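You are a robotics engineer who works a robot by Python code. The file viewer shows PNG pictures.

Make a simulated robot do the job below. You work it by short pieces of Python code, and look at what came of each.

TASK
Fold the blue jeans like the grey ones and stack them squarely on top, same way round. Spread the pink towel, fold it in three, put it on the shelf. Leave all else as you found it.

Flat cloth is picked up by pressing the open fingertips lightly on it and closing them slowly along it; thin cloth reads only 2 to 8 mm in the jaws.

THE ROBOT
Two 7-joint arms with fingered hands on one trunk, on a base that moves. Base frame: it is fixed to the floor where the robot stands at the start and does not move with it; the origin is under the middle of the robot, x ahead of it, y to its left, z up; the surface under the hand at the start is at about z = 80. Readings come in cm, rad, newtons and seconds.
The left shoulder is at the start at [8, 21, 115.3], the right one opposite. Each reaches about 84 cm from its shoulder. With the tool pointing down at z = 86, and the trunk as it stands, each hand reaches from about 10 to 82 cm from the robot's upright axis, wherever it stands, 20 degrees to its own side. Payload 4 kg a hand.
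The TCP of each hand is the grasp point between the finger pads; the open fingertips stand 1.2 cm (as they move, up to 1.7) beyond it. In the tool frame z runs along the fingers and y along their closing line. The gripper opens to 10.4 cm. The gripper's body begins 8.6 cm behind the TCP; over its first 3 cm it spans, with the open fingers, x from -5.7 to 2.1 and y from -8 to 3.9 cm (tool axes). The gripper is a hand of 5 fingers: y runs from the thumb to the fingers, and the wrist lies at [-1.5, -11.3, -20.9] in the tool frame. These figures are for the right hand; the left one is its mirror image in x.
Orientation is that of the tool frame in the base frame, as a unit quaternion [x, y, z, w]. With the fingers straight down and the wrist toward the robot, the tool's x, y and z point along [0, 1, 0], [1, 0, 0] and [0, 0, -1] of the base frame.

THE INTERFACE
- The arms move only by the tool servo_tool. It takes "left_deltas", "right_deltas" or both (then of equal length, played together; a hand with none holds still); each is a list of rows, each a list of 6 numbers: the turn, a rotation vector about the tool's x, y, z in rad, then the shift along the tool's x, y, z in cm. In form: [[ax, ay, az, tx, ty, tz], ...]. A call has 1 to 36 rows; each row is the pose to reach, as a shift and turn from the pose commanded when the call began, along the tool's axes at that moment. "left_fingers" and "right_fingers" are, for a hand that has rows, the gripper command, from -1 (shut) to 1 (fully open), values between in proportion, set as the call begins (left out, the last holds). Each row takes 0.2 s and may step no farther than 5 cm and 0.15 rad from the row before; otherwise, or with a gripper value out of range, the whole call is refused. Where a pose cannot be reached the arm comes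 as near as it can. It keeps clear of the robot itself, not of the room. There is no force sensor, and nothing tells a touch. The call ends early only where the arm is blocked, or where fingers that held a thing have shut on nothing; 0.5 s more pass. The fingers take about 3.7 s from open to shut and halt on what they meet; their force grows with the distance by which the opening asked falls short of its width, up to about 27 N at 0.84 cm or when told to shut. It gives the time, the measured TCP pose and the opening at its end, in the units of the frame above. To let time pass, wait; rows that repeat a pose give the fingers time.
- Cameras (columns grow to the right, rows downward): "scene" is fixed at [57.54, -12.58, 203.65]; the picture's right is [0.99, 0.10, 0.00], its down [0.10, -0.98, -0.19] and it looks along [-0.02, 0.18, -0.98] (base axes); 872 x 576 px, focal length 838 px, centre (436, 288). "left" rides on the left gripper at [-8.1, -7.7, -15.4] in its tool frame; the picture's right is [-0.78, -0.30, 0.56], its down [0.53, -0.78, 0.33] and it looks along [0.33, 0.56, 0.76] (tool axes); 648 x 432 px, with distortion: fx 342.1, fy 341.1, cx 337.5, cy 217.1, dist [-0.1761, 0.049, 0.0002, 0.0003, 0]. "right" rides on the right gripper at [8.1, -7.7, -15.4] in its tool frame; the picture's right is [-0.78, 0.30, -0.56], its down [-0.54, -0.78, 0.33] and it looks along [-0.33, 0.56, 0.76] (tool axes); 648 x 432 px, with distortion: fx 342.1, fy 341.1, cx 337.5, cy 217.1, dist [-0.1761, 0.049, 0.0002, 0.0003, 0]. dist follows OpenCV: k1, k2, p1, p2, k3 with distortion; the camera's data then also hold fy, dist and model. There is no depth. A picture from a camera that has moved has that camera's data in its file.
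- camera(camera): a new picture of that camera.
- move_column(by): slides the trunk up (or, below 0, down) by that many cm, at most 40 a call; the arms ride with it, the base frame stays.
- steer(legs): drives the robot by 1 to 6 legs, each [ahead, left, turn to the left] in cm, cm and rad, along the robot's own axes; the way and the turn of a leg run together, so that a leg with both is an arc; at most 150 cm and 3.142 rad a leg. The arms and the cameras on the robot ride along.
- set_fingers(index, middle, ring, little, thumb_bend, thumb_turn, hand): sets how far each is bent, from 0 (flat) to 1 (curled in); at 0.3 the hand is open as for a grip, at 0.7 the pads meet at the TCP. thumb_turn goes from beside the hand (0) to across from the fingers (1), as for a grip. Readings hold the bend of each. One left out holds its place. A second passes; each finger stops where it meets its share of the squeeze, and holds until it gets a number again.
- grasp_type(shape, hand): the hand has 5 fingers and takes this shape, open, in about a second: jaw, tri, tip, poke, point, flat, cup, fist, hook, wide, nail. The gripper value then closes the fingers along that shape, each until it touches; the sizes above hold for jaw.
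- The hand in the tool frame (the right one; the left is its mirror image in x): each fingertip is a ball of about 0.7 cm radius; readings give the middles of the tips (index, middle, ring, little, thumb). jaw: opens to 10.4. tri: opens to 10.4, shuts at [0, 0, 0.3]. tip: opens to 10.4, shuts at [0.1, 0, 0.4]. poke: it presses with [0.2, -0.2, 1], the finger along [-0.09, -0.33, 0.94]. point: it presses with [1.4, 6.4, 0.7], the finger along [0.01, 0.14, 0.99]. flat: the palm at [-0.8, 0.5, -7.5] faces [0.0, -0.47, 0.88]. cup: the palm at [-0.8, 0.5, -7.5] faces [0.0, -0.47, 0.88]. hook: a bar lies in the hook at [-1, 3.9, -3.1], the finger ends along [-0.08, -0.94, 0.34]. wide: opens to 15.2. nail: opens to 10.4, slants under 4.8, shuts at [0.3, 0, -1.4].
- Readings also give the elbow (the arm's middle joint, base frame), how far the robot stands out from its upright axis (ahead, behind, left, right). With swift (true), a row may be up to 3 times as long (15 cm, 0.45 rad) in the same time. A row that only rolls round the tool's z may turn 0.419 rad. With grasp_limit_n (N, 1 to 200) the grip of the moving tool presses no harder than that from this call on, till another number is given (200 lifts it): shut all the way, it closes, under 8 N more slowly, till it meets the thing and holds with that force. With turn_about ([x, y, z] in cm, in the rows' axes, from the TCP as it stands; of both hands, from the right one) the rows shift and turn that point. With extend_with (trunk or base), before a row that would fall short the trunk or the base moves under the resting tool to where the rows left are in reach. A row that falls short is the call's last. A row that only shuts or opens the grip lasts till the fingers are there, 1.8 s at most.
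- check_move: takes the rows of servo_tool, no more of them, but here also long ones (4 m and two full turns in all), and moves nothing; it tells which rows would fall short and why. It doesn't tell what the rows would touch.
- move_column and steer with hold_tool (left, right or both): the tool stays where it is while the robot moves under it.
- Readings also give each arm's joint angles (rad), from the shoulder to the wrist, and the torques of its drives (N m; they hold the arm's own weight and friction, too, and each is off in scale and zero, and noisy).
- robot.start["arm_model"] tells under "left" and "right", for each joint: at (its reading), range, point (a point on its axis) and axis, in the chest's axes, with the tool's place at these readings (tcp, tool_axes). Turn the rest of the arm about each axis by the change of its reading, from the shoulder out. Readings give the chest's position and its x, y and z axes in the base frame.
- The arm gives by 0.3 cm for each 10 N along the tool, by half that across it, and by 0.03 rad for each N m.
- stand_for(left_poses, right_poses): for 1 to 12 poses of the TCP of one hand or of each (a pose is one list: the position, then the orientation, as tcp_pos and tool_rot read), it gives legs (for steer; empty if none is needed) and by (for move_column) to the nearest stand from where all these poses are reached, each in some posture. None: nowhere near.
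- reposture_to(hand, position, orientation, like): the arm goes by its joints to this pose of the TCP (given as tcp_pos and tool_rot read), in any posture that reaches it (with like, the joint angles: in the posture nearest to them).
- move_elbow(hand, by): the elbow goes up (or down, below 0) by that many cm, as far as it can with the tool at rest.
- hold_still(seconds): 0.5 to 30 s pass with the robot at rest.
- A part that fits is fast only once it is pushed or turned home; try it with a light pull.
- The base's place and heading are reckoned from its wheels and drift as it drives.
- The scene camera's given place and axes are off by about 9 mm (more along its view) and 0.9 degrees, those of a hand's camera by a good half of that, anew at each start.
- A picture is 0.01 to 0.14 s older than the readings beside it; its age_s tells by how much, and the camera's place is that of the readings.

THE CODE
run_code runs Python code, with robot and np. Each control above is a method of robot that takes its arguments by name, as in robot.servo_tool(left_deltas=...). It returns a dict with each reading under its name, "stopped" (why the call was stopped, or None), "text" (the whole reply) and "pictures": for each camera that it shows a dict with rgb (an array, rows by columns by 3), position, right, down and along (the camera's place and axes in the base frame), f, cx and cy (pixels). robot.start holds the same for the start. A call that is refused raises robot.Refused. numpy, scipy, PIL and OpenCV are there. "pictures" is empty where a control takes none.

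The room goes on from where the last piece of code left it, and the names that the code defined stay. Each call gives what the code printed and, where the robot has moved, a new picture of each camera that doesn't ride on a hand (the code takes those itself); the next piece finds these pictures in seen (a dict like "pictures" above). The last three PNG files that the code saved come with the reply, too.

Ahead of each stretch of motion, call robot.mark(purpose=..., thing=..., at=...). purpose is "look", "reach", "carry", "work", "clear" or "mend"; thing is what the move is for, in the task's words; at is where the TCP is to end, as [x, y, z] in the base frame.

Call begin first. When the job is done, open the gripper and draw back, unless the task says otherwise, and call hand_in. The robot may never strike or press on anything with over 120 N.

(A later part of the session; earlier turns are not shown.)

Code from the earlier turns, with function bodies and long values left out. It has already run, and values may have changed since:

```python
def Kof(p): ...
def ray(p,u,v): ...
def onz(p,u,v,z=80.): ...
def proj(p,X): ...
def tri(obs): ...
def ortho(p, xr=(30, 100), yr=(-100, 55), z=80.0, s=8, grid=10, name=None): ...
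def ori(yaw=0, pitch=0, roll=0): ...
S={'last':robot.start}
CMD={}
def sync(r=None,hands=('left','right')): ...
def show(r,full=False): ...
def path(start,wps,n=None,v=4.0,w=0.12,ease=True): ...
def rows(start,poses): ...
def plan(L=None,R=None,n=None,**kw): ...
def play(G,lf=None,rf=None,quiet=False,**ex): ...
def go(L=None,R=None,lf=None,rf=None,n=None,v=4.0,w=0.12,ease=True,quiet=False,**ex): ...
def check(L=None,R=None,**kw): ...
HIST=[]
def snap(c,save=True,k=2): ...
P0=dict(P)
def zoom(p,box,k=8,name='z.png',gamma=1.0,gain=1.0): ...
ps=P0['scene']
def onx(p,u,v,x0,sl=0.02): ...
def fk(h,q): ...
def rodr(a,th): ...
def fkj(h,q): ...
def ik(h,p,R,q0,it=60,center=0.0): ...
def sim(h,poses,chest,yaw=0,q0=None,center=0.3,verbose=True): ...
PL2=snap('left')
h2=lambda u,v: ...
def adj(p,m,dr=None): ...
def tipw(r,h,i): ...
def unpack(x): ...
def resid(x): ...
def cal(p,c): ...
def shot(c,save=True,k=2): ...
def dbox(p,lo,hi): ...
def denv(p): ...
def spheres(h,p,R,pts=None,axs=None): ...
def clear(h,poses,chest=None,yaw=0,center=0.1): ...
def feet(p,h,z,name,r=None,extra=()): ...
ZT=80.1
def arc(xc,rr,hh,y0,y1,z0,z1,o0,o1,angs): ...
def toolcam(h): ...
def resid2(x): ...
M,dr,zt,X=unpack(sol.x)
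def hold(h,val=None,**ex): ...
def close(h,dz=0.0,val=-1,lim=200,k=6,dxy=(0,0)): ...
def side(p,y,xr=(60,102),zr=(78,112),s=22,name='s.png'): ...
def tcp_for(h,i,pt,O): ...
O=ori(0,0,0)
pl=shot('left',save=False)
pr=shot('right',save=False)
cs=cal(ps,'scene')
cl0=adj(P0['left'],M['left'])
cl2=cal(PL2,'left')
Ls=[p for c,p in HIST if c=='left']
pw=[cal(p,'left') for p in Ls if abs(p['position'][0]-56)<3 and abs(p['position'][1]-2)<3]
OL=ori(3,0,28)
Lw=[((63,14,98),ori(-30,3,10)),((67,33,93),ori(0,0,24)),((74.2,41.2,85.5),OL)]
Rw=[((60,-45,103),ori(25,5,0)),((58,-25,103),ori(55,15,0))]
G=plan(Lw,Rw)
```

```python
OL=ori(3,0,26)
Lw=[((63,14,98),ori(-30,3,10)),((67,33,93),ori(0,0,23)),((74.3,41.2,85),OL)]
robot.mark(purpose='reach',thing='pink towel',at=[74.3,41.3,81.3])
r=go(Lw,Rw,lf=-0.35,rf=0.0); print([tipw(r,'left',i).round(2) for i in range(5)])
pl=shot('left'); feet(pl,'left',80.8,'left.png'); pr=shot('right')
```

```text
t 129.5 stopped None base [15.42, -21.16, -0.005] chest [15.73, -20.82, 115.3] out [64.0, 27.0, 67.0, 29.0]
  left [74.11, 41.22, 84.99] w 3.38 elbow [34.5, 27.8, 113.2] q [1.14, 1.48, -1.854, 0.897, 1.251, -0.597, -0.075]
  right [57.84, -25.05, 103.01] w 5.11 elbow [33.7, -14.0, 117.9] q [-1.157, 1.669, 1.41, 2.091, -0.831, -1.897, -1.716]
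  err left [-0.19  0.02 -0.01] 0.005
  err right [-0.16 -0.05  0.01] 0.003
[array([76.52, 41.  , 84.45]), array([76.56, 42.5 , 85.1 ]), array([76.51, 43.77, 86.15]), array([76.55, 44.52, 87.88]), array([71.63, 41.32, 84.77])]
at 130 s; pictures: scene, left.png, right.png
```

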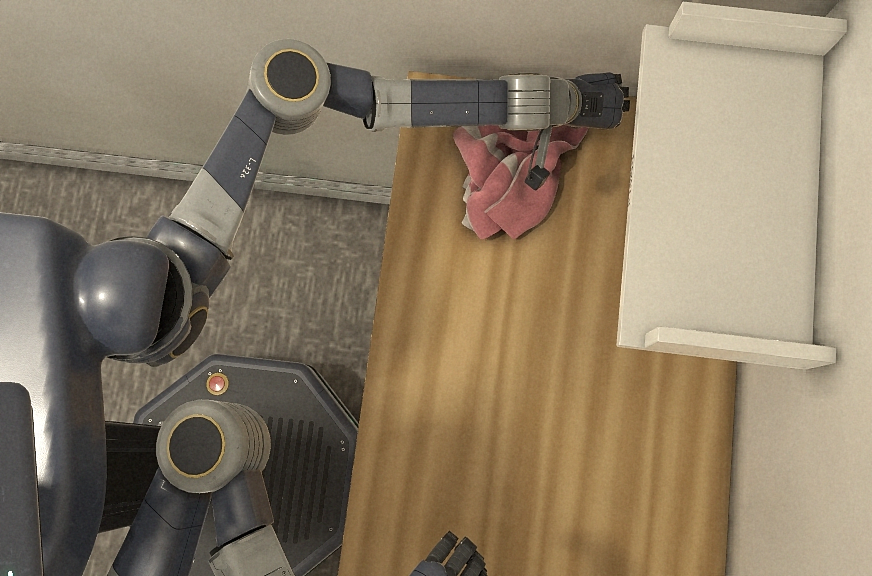

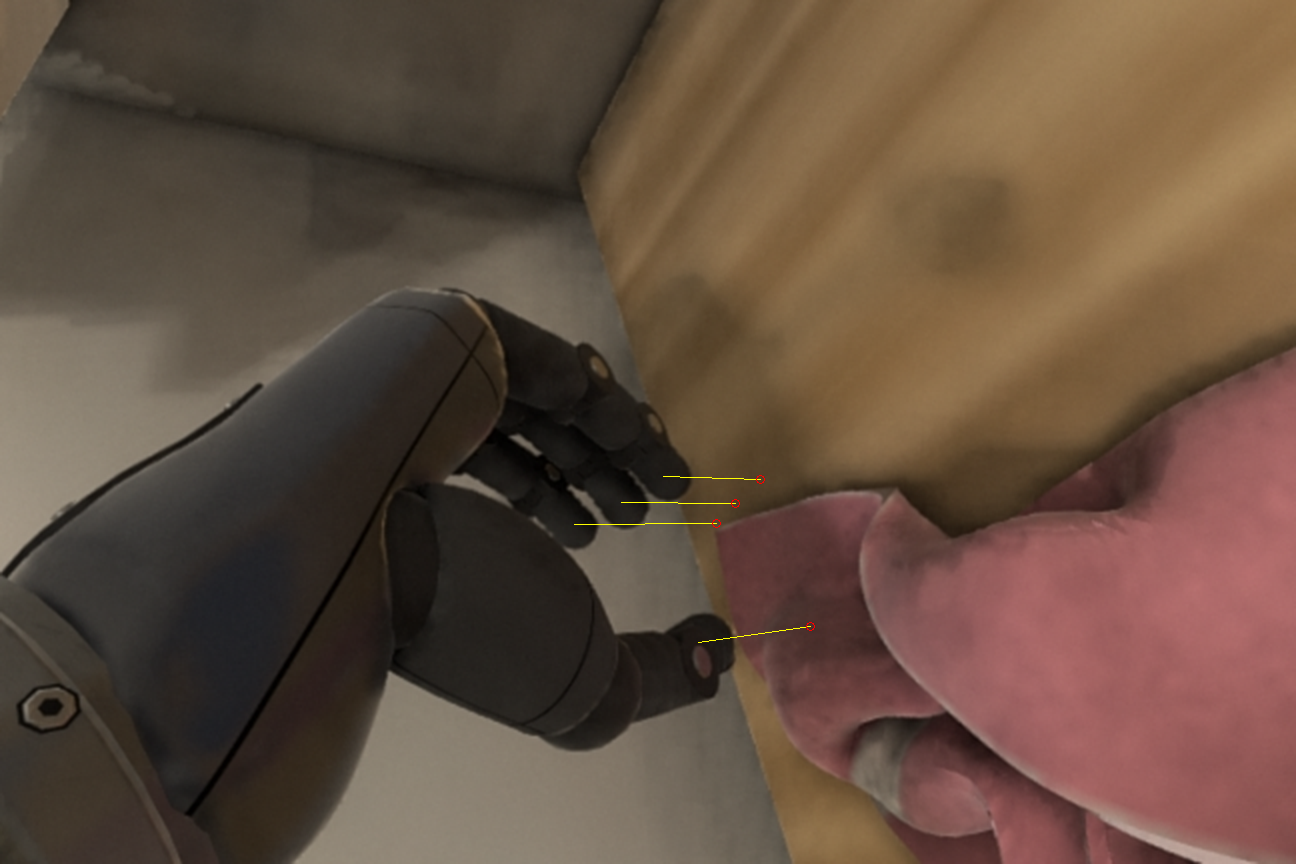

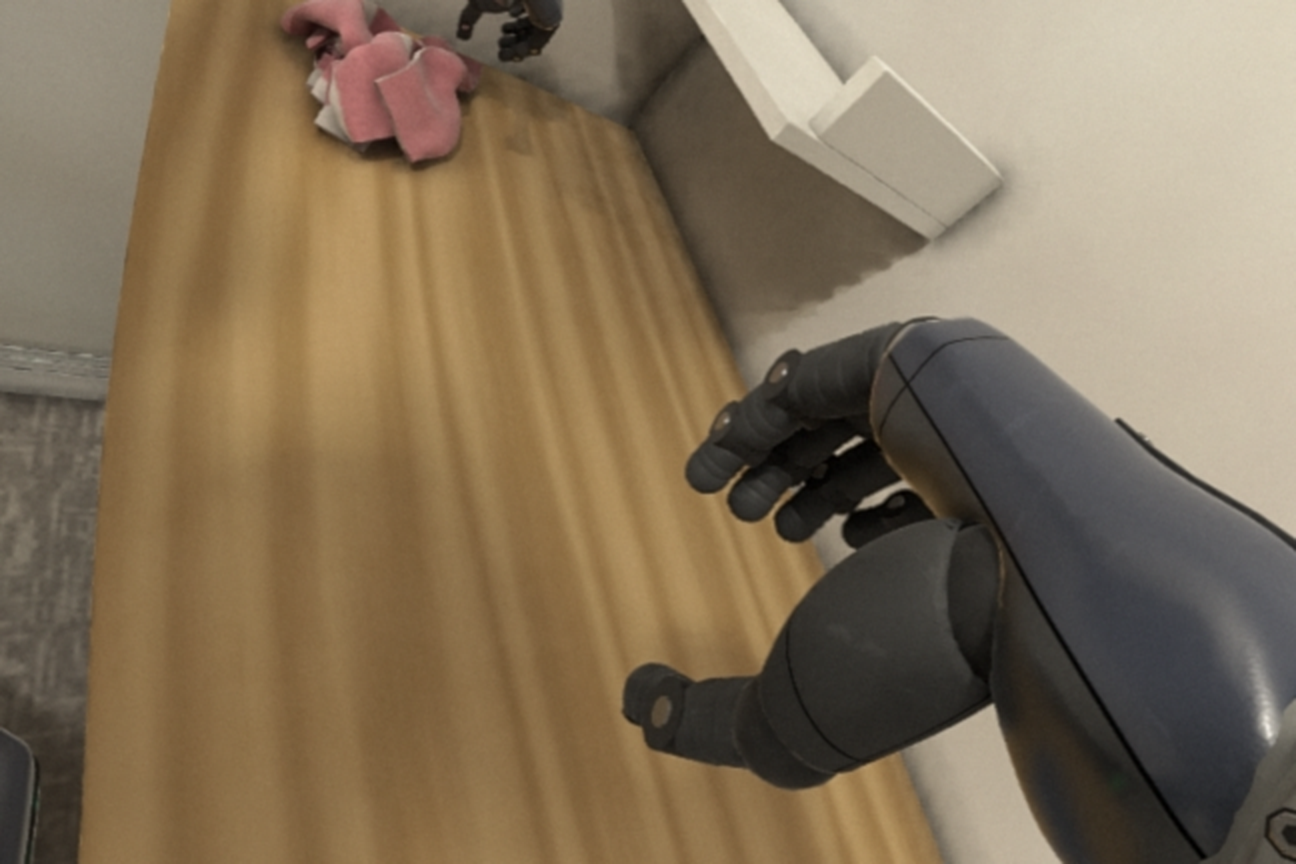

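```python
r=go([((74.7,41.4,81.3),OL)],None,v=2); print([tipw(r,'left',i).round(2) for i in (0,1,4)])
r=close('left',dz=0.0,dxy=(-0.9,0),k=5)
p1=shot('left',save=False); zoom(p1,(250,180,480,400),4,'z.png',gamma=0.6,gain=1.5)
if r['left_gripper_width']<0.8:
    r=go([((72.5,40.3,87),OL)],None,v=2.5); print(r['left_fingertips'])
pl=shot('left')
```

```text
t 130.4 stopped None base [15.42, -21.16, -0.005] chest [15.67, -20.88, 115.48] out [65.0, 27.0, 67.0, 29.0]
  left [74.54, 41.36, 81.49] w 3.4 elbow [35.7, 27.1, 111.2] q [1.094, 1.408, -1.881, 0.803, 1.246, -0.527, -0.089]
  right [57.81, -25.09, 103.04] w 5.11 elbow [33.7, -14.0, 118.3] q [-1.157, 1.674, 1.419, 2.091, -0.834, -1.89, -1.724]
  err left [-0.16 -0.04  0.19] 0.003
[array([76.9 , 41.21, 80.94]), array([76.99, 42.64, 81.6 ]), array([72.06, 41.46, 81.27])]
left t 132.7 w 0.0 err [-0.06 -0.06  0.25] [[-0.62, 0.48, 0.44], [1.24, 0.52, 0.52], [2.71, 0.07, -0.02], [4.19, 0.06, -1.28], [0.19, -1.09, 0.31]]
t 133.9 stopped None base [15.41, -21.16, -0.005] chest [15.72, -20.82, 115.67] out [61.0, 27.0, 66.0, 29.0]
  left [72.28, 40.3, 87.03] w 0.0 elbow [32.5, 28.6, 115.1] q [1.215, 1.532, -1.868, 1.042, 1.208, -0.625, 0.016]
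  right [57.88, -25.02, 103.02] w 5.11 elbow [33.7, -14.0, 118.4] q [-1.159, 1.67, 1.426, 2.091, -0.829, -1.887, -1.726]
  err left [-0.22  0.    0.03] 0.005
[[-0.74, 0.42, 0.52], [1.08, 0.47, 0.61], [2.71, 0.07, -0.02], [4.19, 0.06, -1.28], [0.18, -1.22, 0.48]]
at 134 s; pictures: scene, z.png, left.png
```

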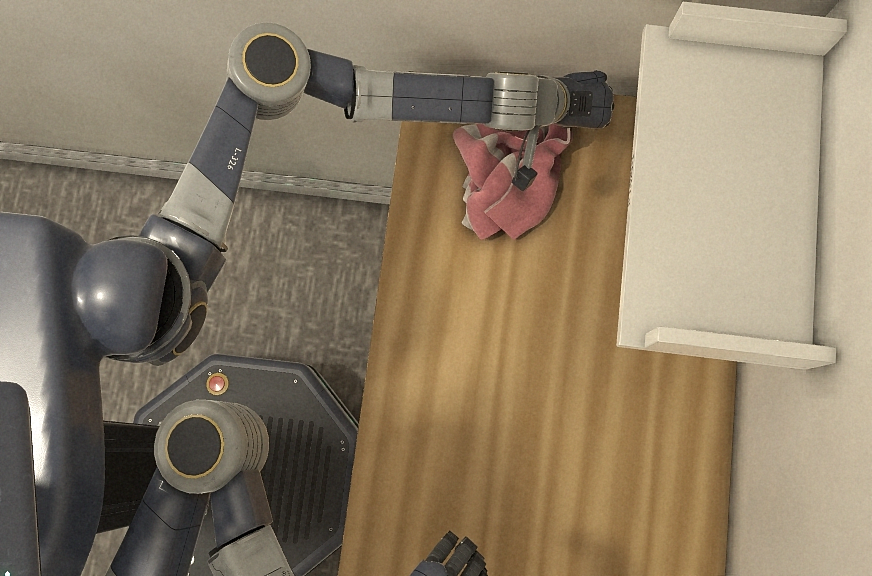

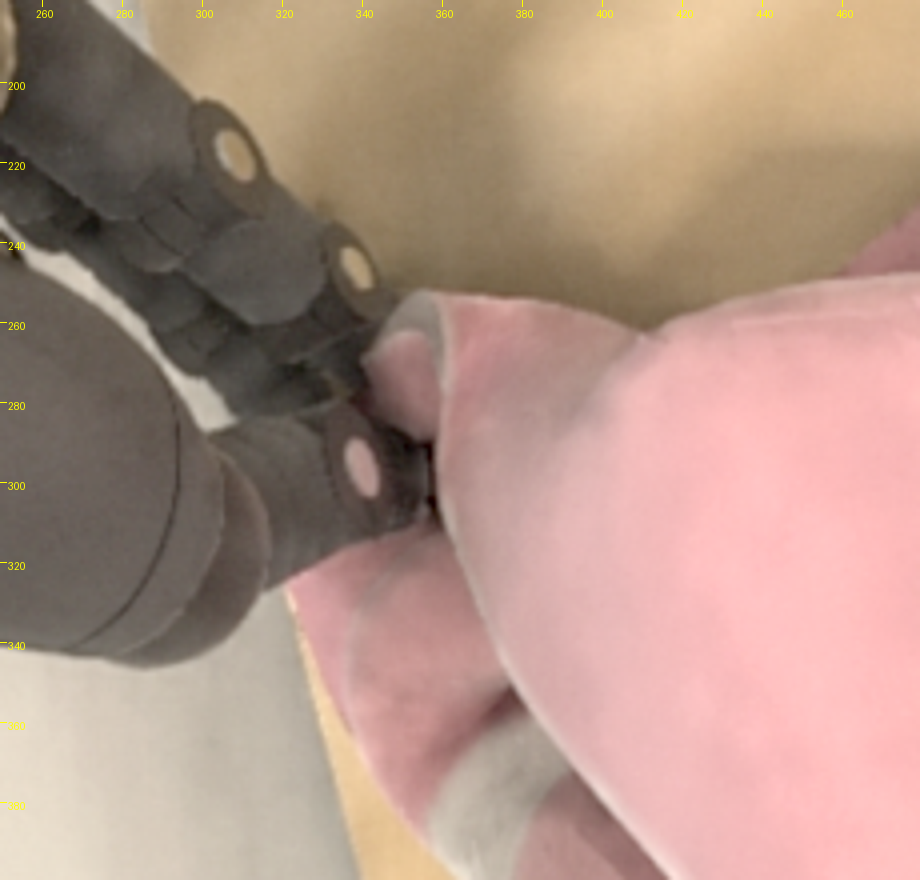

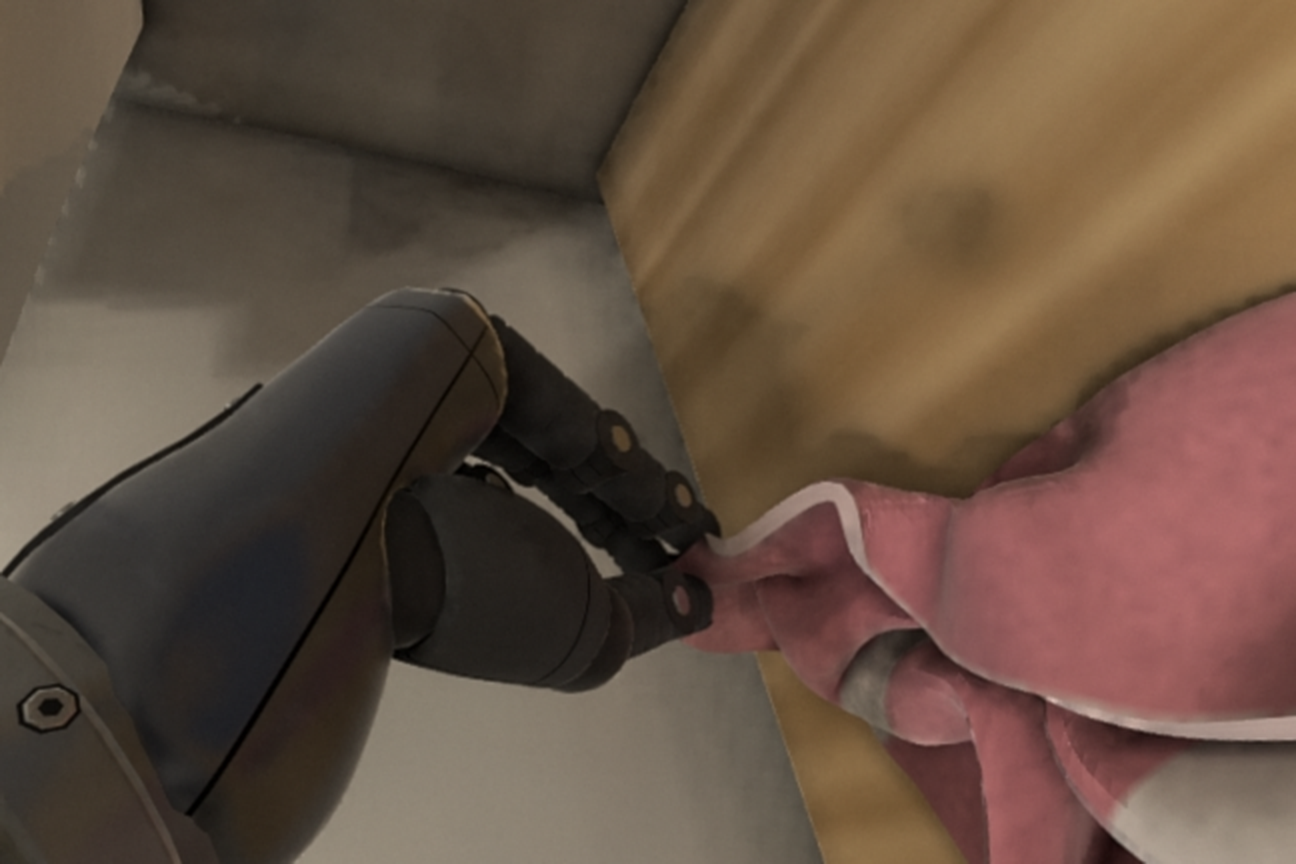

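```python
for Lw in ([((68,35,96),ori(3,8,20)),((65,24,112),ori(-5,35,8)),((64,8,124),ori(-20,60,0))],
           [((68,35,96),ori(3,8,20)),((66,24,112),ori(-5,35,8)),((68,6,130),ori(-25,70,0))],
           [((68,35,96),ori(3,8,20)),((66,24,112),ori(-10,30,8)),((66,4,126),ori(-45,55,0))]):
    G=plan(Lw,None); clear('left',G['left']); c=check(Lw,None)
```

```text
left ik err 0.0 marg 0.48 {'shelf': (3.9, 'fing', 2), 'sideL': (7.7, 'fing', 1), 'wallL': (4.4, 'fing', 0)}
13 rows: every row is in reach
left fingertips at the last pose, as now bent (base frame): [[64.1, 7.0, 124.2], [64.9, 8.8, 124.2], [64.7, 10.5, 124.1], [64.3, 12.3, 124.8], [63.6, 8.3, 122.8]]
left ik err 0.0 marg 0.49 {'shelf': (3.9, 'fing', 3), 'sideL': (7.8, 'fing', 1), 'wallL': (4.3, 'fing', 0)}
15 rows: every row is in reach
left fingertips at the last pose, as now bent (base frame): [[68.0, 5.0, 130.3], [68.9, 6.7, 130.3], [69.0, 8.5, 130.1], [68.6, 10.3, 130.6], [67.9, 6.2, 128.8]]
left ik err 0.0 marg 0.48 {'shelf': (3.9, 'fing', 3), 'sideL': (7.8, 'fing', 1), 'wallL': (4.3, 'fing', 0)}
15 rows: every row is in reach
left fingertips at the last pose, as now bent (base frame): [[65.7, 3.0, 126.1], [67.1, 4.2, 126.1], [67.7, 5.9, 126.1], [68.1, 7.6, 126.8], [65.7, 4.4, 124.9]]
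at 134 s; pictures: scene
```

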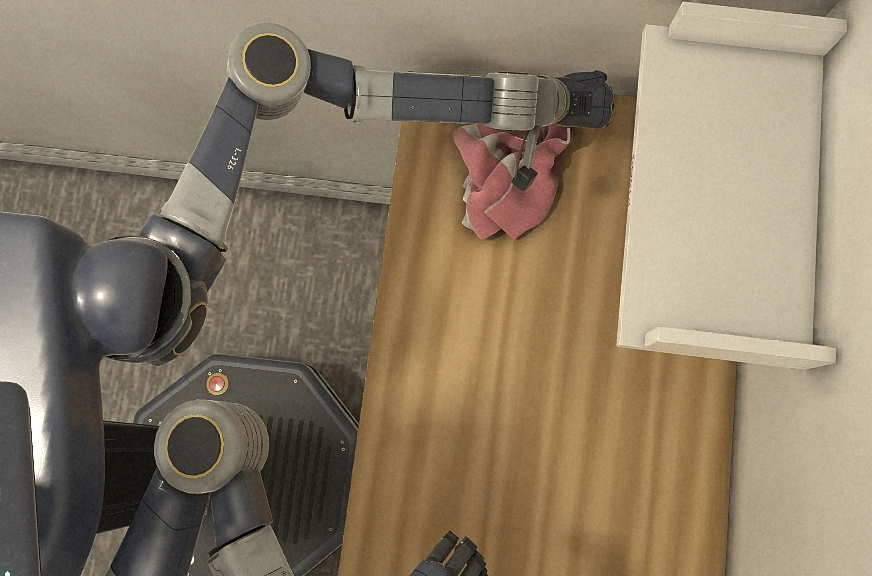

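```python
robot.mark(purpose='work',thing='pink towel',at=[65,2,129])
Lw=[((67.5,35,96),ori(3,8,20)),((65,24,113),ori(-5,33,8)),((65,2,129),ori(-20,58,0))]
c=check(Lw,None,v=3.5)
if 'every row' in c['text']:
    r=go(Lw,None,v=3.5); print(r['left_fingertips'])
    pl=shot('left'); pr=shot('right'); sc=shot('scene',save=False)
```

```text
17 rows: every row is in reach
left fingertips at the last pose, as now bent (base frame): [[65.1, 1.0, 129.1], [65.9, 2.8, 129.2], [65.7, 4.5, 129.1], [65.4, 6.3, 129.8], [64.6, 2.3, 127.8]]
t 137.8 stopped None base [15.42, -21.16, -0.005] chest [15.69, -20.88, 115.43] out [51.0, 27.0, 58.0, 29.0]
  left [64.8, 2.05, 129.08] w 0.0 elbow [25.5, 29.9, 114.4] q [1.463, 1.58, -0.862, 2.077, 1.251, -0.637, 0.578]
  right [57.89, -25.02, 103.06] w 5.11 elbow [33.6, -14.0, 118.3] q [-1.159, 1.676, 1.417, 2.087, -0.834, -1.887, -1.719]
  err left [-0.2   0.05  0.08] 0.004
[[-0.67, 0.33, 0.42], [1.06, -0.19, 0.27], [2.71, 0.07, -0.02], [4.19, 0.06, -1.28], [0.34, -0.77, 0.3]]
at 139 s; pictures: scene, left.png, right.png
```

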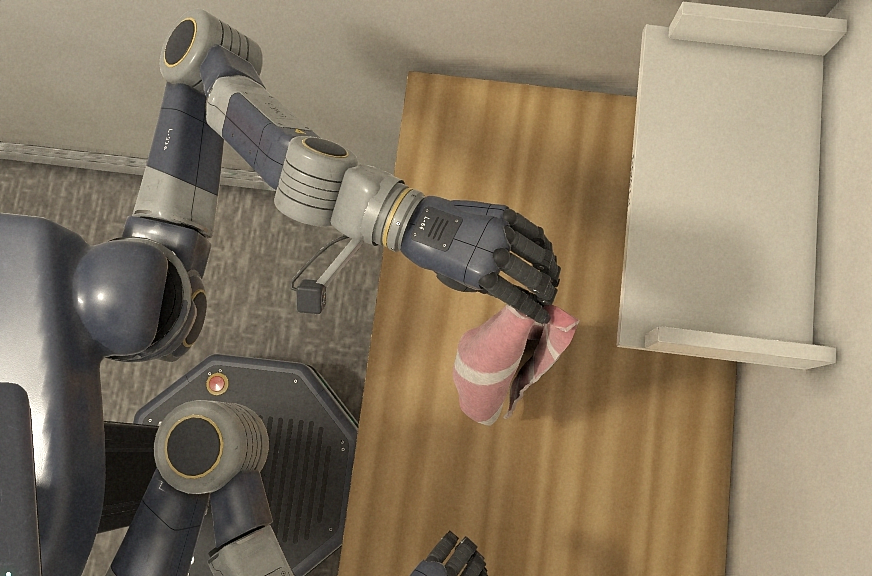

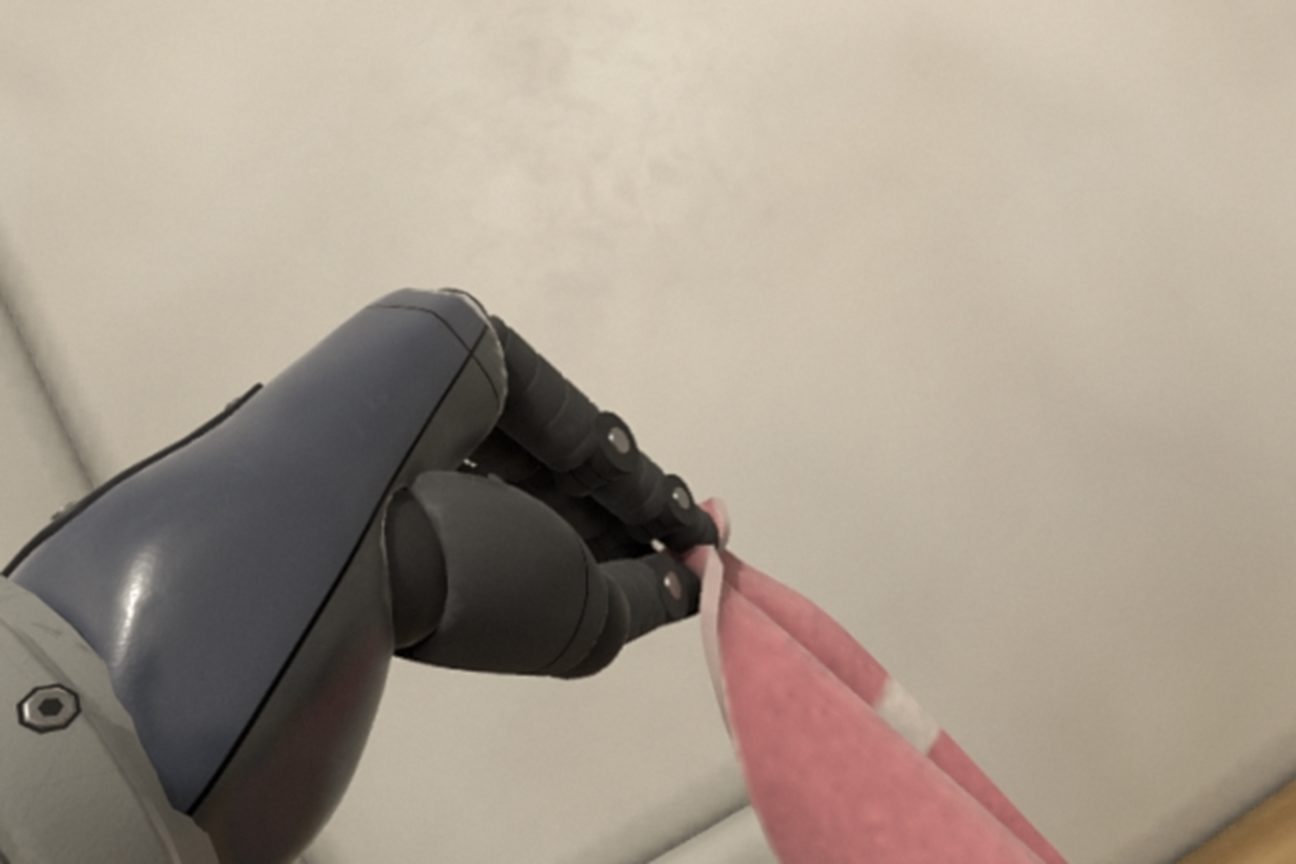

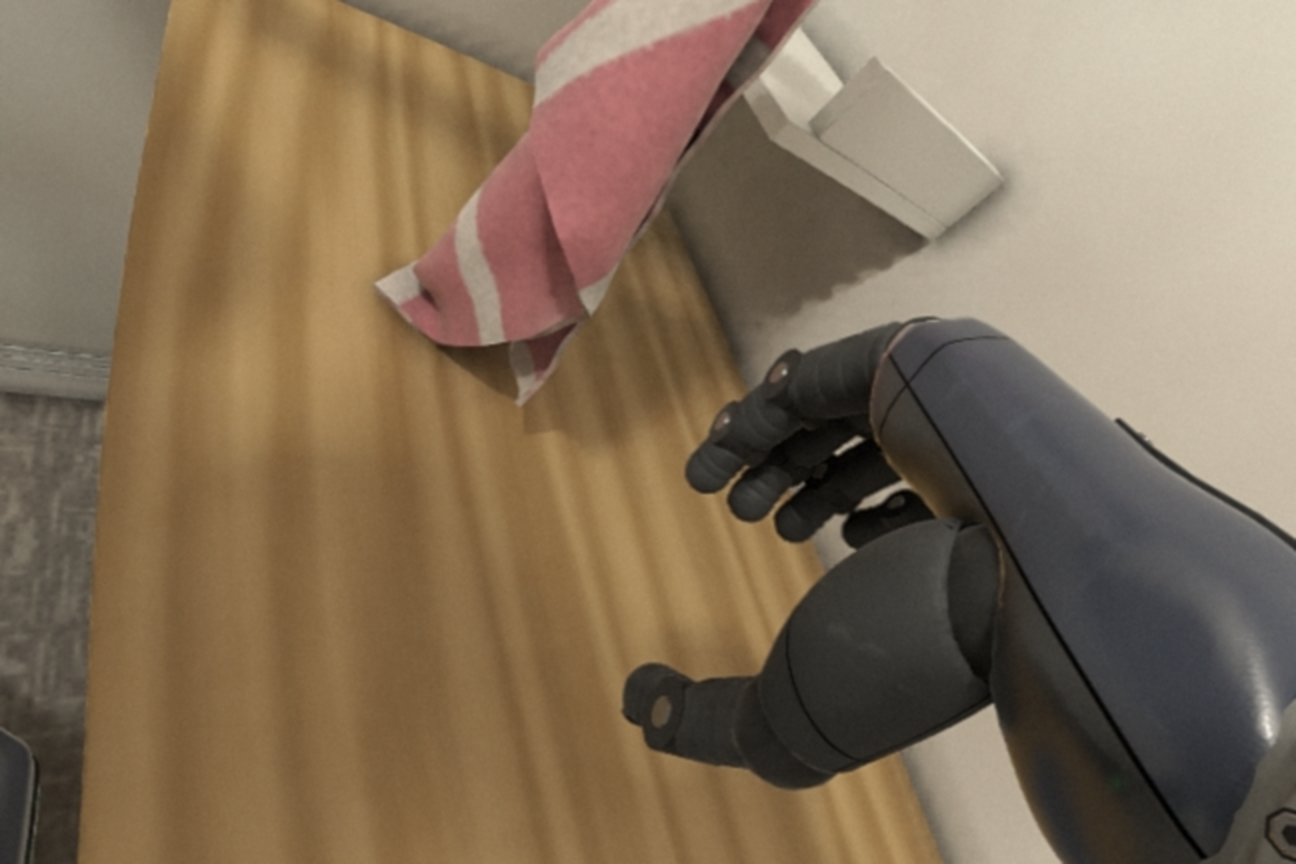

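```python
zoom(sc,(435,270,600,440),6,'z.png',gamma=0.75,gain=1.25)
zoom(pr,(175,0,420,220),5,'z2.png',gamma=0.75,gain=1.25)
print('C4',tri([(sc,507,418),(pr,260,202.5)]))
print('C3',onz(pr,187,142,80.6).round(1))
print('lobe tip',tri([(sc,490,425),(pr,293,157)]))
print(pr['position'])
```

```text
C4 (array([66.36, -6.75, 85.45]), [0.52, 0.52])
C3 [60.6  5.7 80.6]
lobe tip (array([63.6 , -8.48, 96.08]), [0.69, 0.69])
[ 44.45274013 -29.10382128 115.4253117 ]
at 139 s; pictures: z.png, z2.png
```

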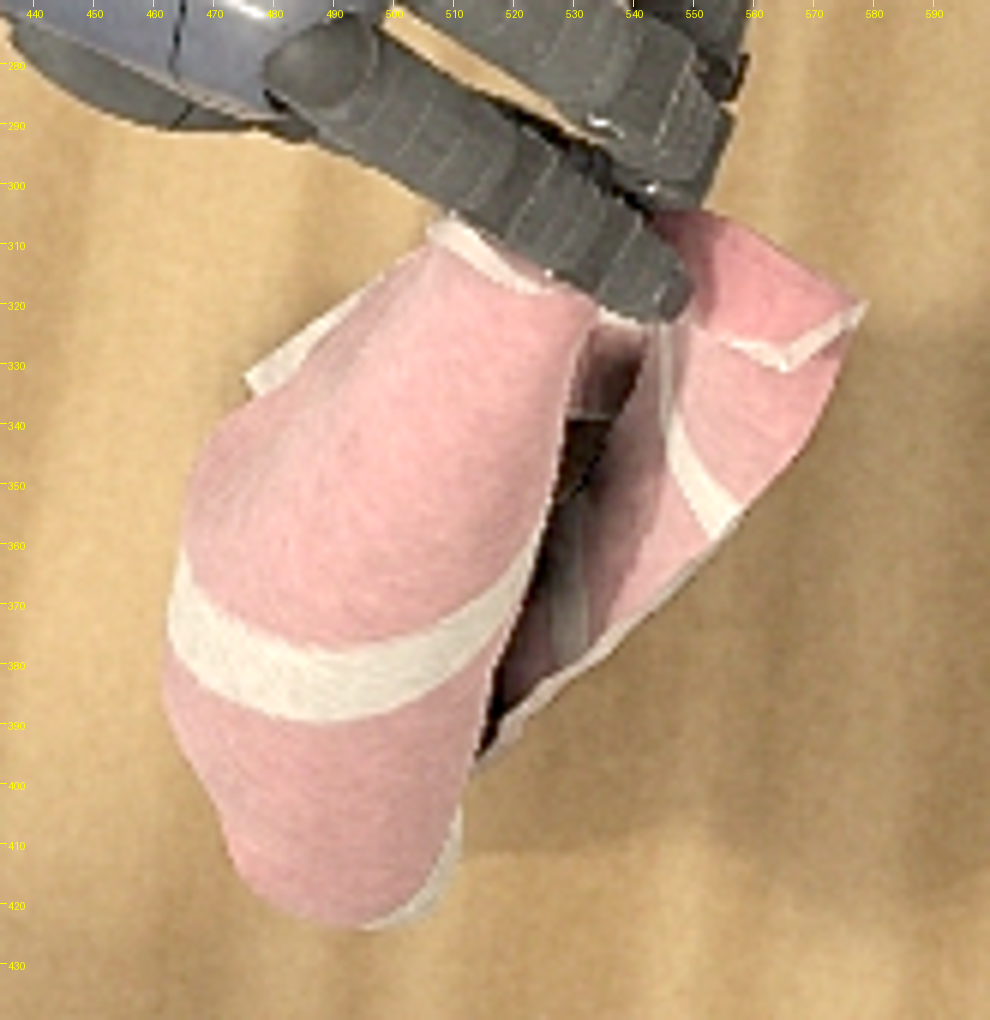

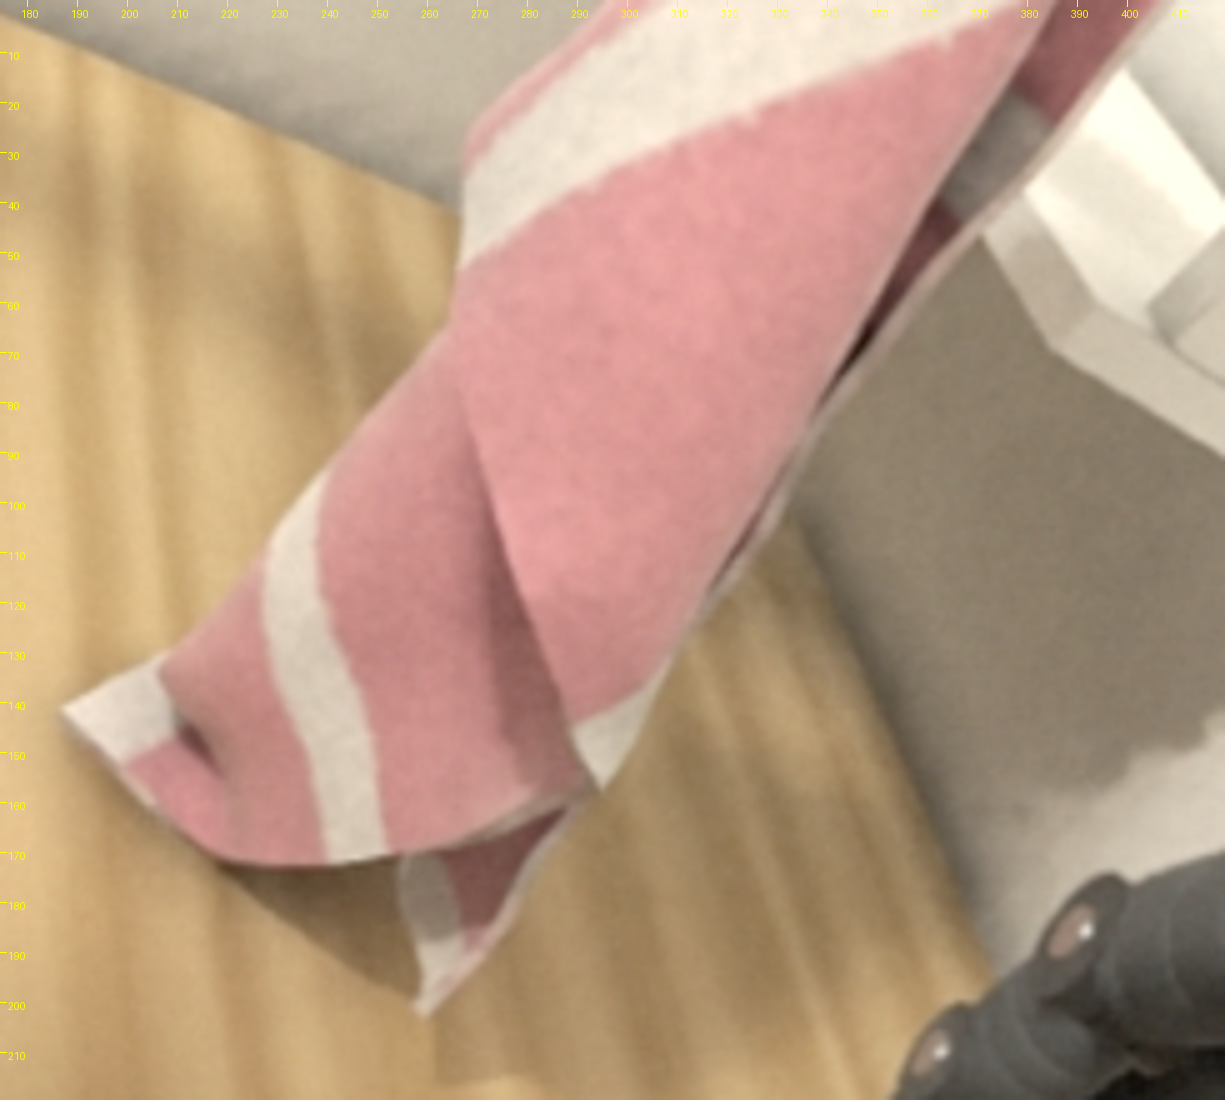

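```python
ps=shot('scene',True); pl=shot('left',True); pr=shot('right',True)
show(S['last'],True)
print(CMD)
```

```text
t 137.8 stopped None base [15.42, -21.16, -0.005] chest [15.69, -20.88, 115.43] out [51.0, 27.0, 58.0, 29.0]
  left [64.8, 2.05, 129.08] w 0.0 elbow [25.5, 29.9, 114.4] q [1.463, 1.58, -0.862, 2.077, 1.251, -0.637, 0.578]
    tips [[-0.67, 0.33, 0.42], [1.06, -0.19, 0.27], [2.71, 0.07, -0.02], [4.19, 0.06, -1.28], [0.34, -0.77, 0.3]] bend [0.69, 0.72, 0.72, 0.72, 0.7, 1.0] tau [0.98, 8.82, 4.15, -1.74, -0.51, 1.05, 0.09]
  right [57.89, -25.02, 103.06] w 5.11 elbow [33.6, -14.0, 118.3] q [-1.159, 1.676, 1.417, 2.087, -0.834, -1.887, -1.719]
    tips [[0.62, 3.35, 0.44], [-1.15, 3.31, 0.39], [-2.73, 3.25, 0.12], [-4.31, 3.55, -1.16], [-0.01, -3.41, 0.36]] bend [0.5, 0.5, 0.5, 0.5, 0.51, 1.0] tau [-0.08, 9.67, -3.43, -0.5, 1.04, -0.16, 0.03]
{'left': (array([ 65.,   2., 129.]), Rotation.from_matrix(array([[ 3.42020143e-01,  4.97961222e-01,  7.96904538e-01],
                            [ 9.39692621e-01, -1.81243063e-01, -2.90049531e-01],
                            [ 5.55111512e-17,  8.48048096e-01, -5.29919264e-01]]))), 'right': (array([ 58., -25., 103.]), Rotation.from_matrix(array([[-0.81915204,  0.55403229,  0.14845251],
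                            [ 0.57357644,  0.79124012,  0.21201215],
                            [ 0.        ,  0.25881905, -0.96592583]])))}
at 145 s; pictures: scene.png, left.png, right.png
```

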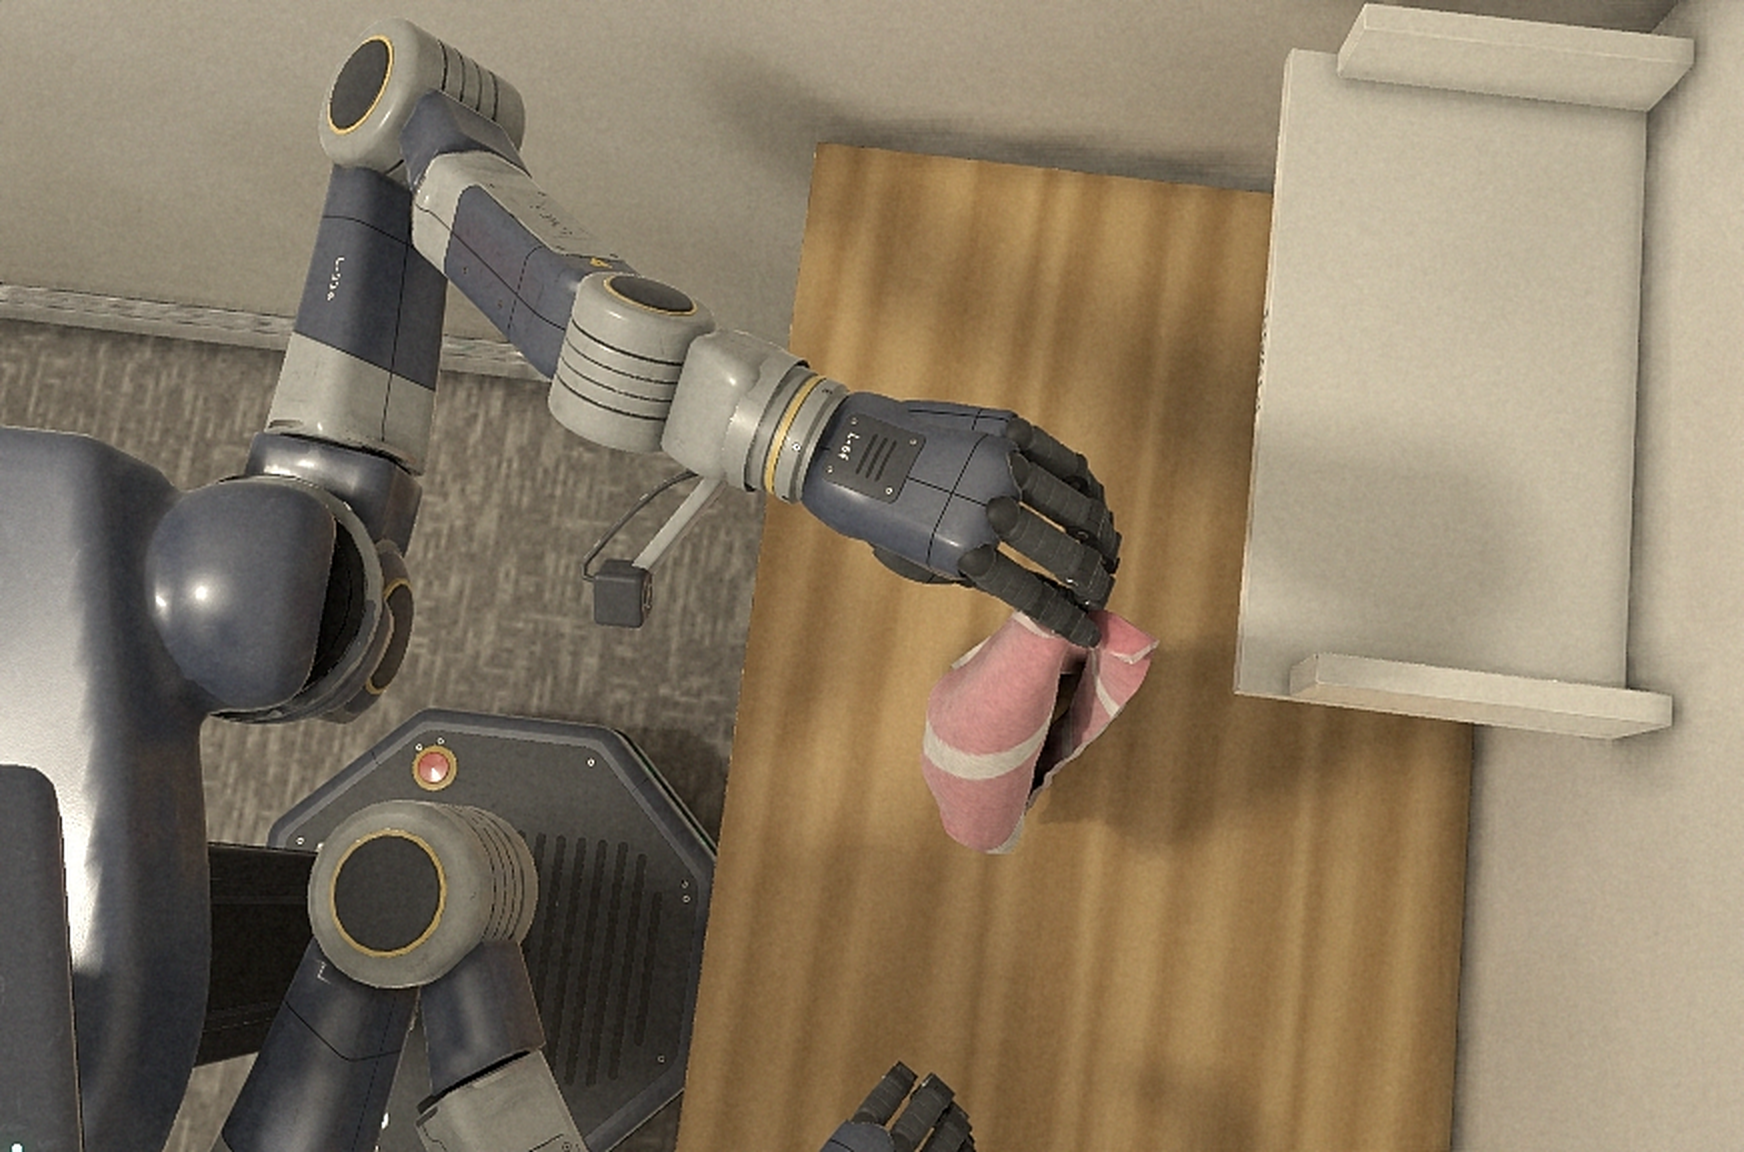

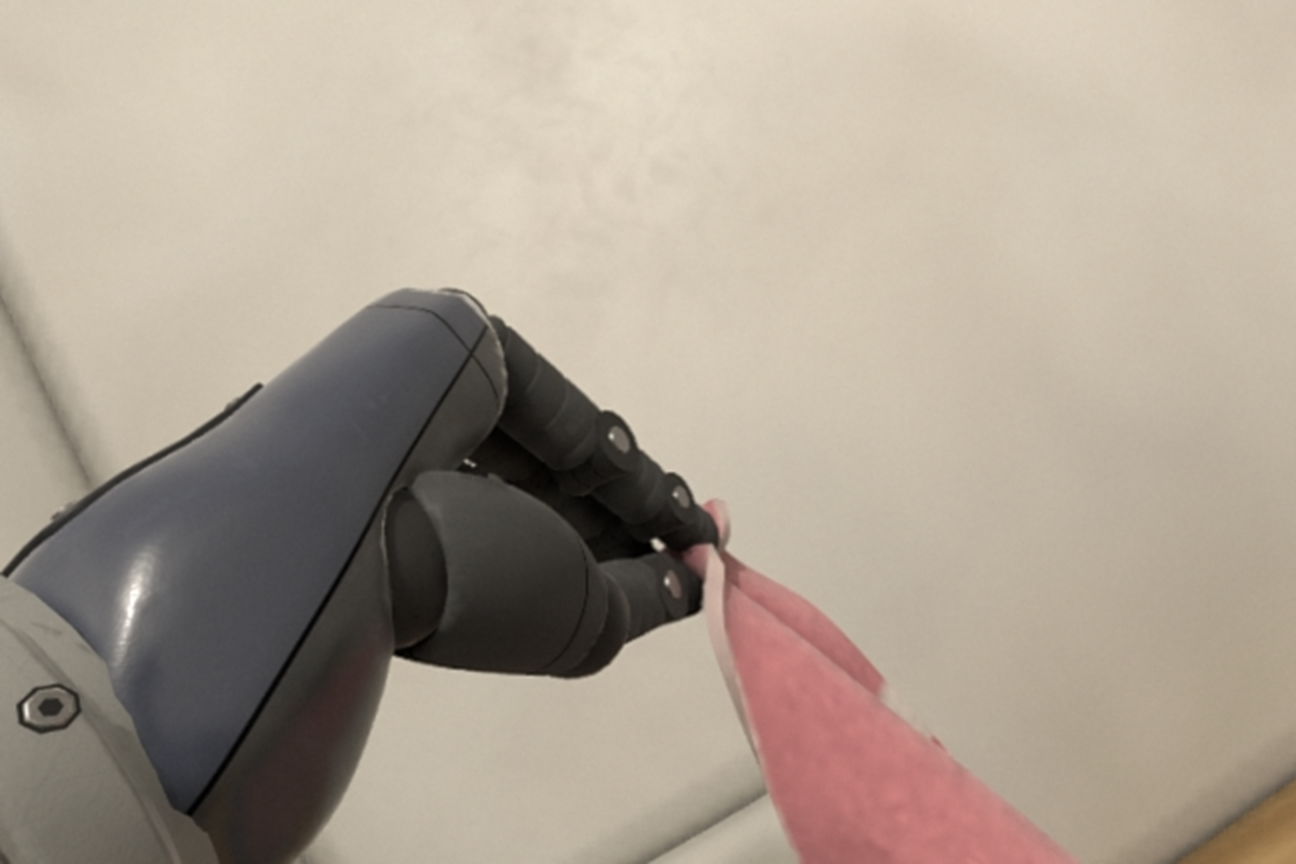

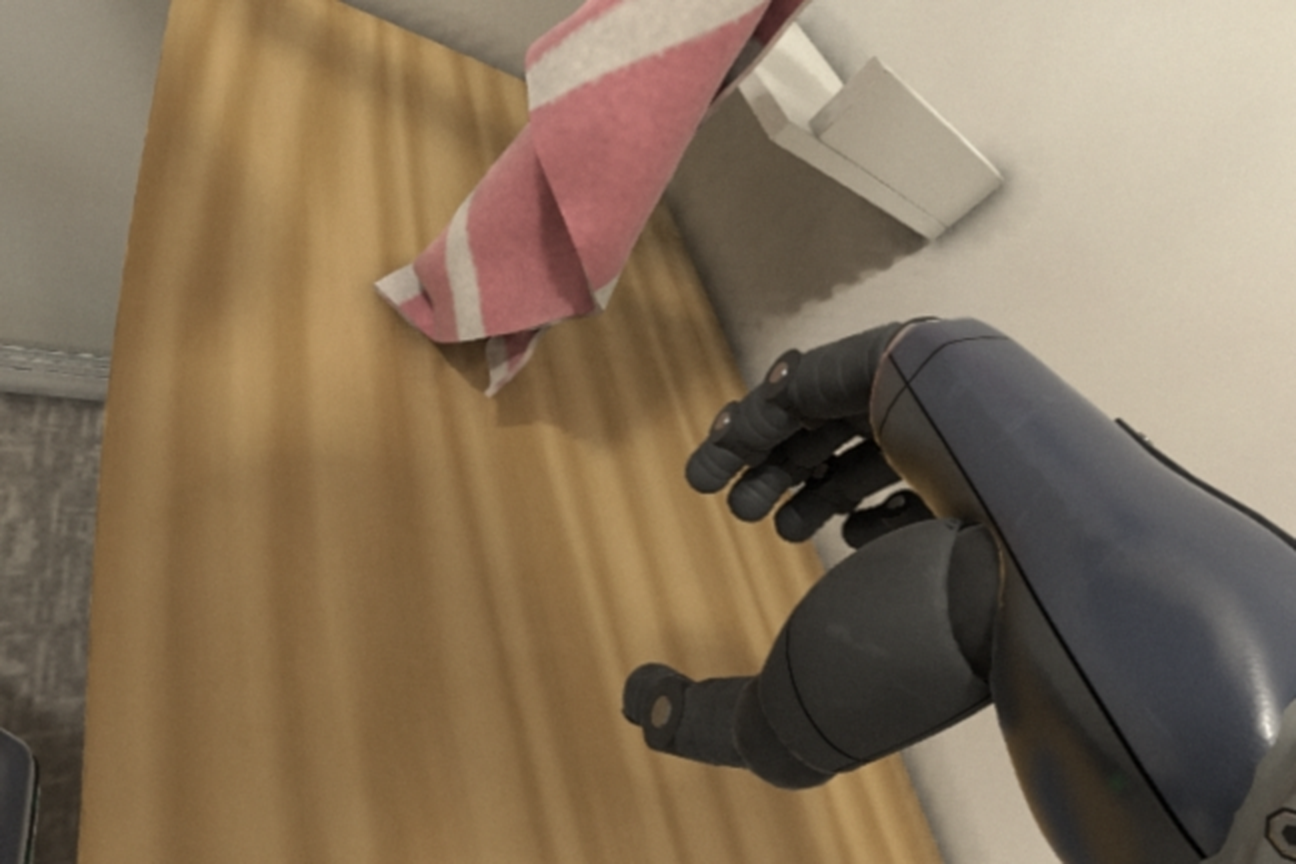

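```python
zoom(pr,(170,0,420,215),k=5,name='z1.png',gamma=0.8)
zoom(ps,(440,290,600,440),k=7,name='z2.png',gamma=0.8)
for uv in [(188,143),(245,198),(301,154),(220,171),(265,60)]:
    print(uv,[np.round(onz(pr,*uv,z),1) for z in (80.3,85,90,95,100,105)])
for uv in [(579,321),(500,426),(516,402),(485,330)]:
    print('s',uv,[np.round(onz(ps,*uv,z),1) for z in (80.3,90,100,110,120,128)])
```

```text
(188, 143) [array([60.9,  5.8, 80.3]), array([58.7,  1.1, 85. ]), array([56.3, -3.8, 90. ]), array([54. , -8.8, 95. ]), array([ 51.7, -13.8, 100. ]), array([ 49.3, -18.7, 105. ])]
(245, 198) [array([68.2, -2.8, 80.3]), array([65. , -6.3, 85. ]), array([ 61.7, -10.1,  90. ]), array([ 58.3, -13.8,  95. ]), array([ 54.9, -17.6, 100. ]), array([ 51.5, -21.3, 105. ])]
(301, 154) [array([82.4,  8.8, 80.3]), array([77.3,  3.7, 85. ]), array([71.9, -1.7, 90. ]), array([66.5, -7.1, 95. ]), array([ 61.1, -12.5, 100. ]), array([ 55.7, -17.9, 105. ])]
(220, 171) [array([65.1,  1.5, 80.3]), array([62.4, -2.6, 85. ]), array([59.4, -6.9, 90. ]), array([ 56.5, -11.3,  95. ]), array([ 53.5, -15.7, 100. ]), array([ 50.6, -20. , 105. ])]
(265, 60) [array([81.5, 36.6, 80.3]), array([76.5, 27.8, 85. ]), array([71.3, 18.4, 90. ]), array([66. ,  9.1, 95. ]), array([ 60.7,  -0.3, 100. ]), array([ 55.5,  -9.6, 105. ])]
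s (579, 321) [array([75.9,  9.4, 80.3]), array([74.5,  7.7, 90. ]), array([ 73.,   6., 100.]), array([ 71.5,   4.3, 110. ]), array([ 70. ,   2.6, 120. ]), array([ 68.8,   1.2, 128. ])]
s (500, 426) [array([65.4, -7.4, 80.3]), array([64.8, -7.8, 90. ]), array([ 64.1,  -8.1, 100. ]), array([ 63.5,  -8.5, 110. ]), array([ 62.8,  -8.9, 120. ]), array([ 62.3,  -9.2, 128. ])]
s (516, 402) [array([67.5, -3.7, 80.3]), array([66.7, -4.3, 90. ]), array([ 65.9,  -5. , 100. ]), array([ 65. ,  -5.7, 110. ]), array([ 64.2,  -6.3, 120. ]), array([ 63.5,  -6.9, 128. ])]
s (485, 330) [array([61.9,  6.6, 80.3]), array([61.6,  5.1, 90. ]), array([ 61.2,   3.7, 100. ]), array([ 60.8,   2.2, 110. ]), array([ 60.4,   0.7, 120. ]), array([ 60.1,  -0.5, 128. ])]
at 145 s; pictures: z1.png, z2.png
```

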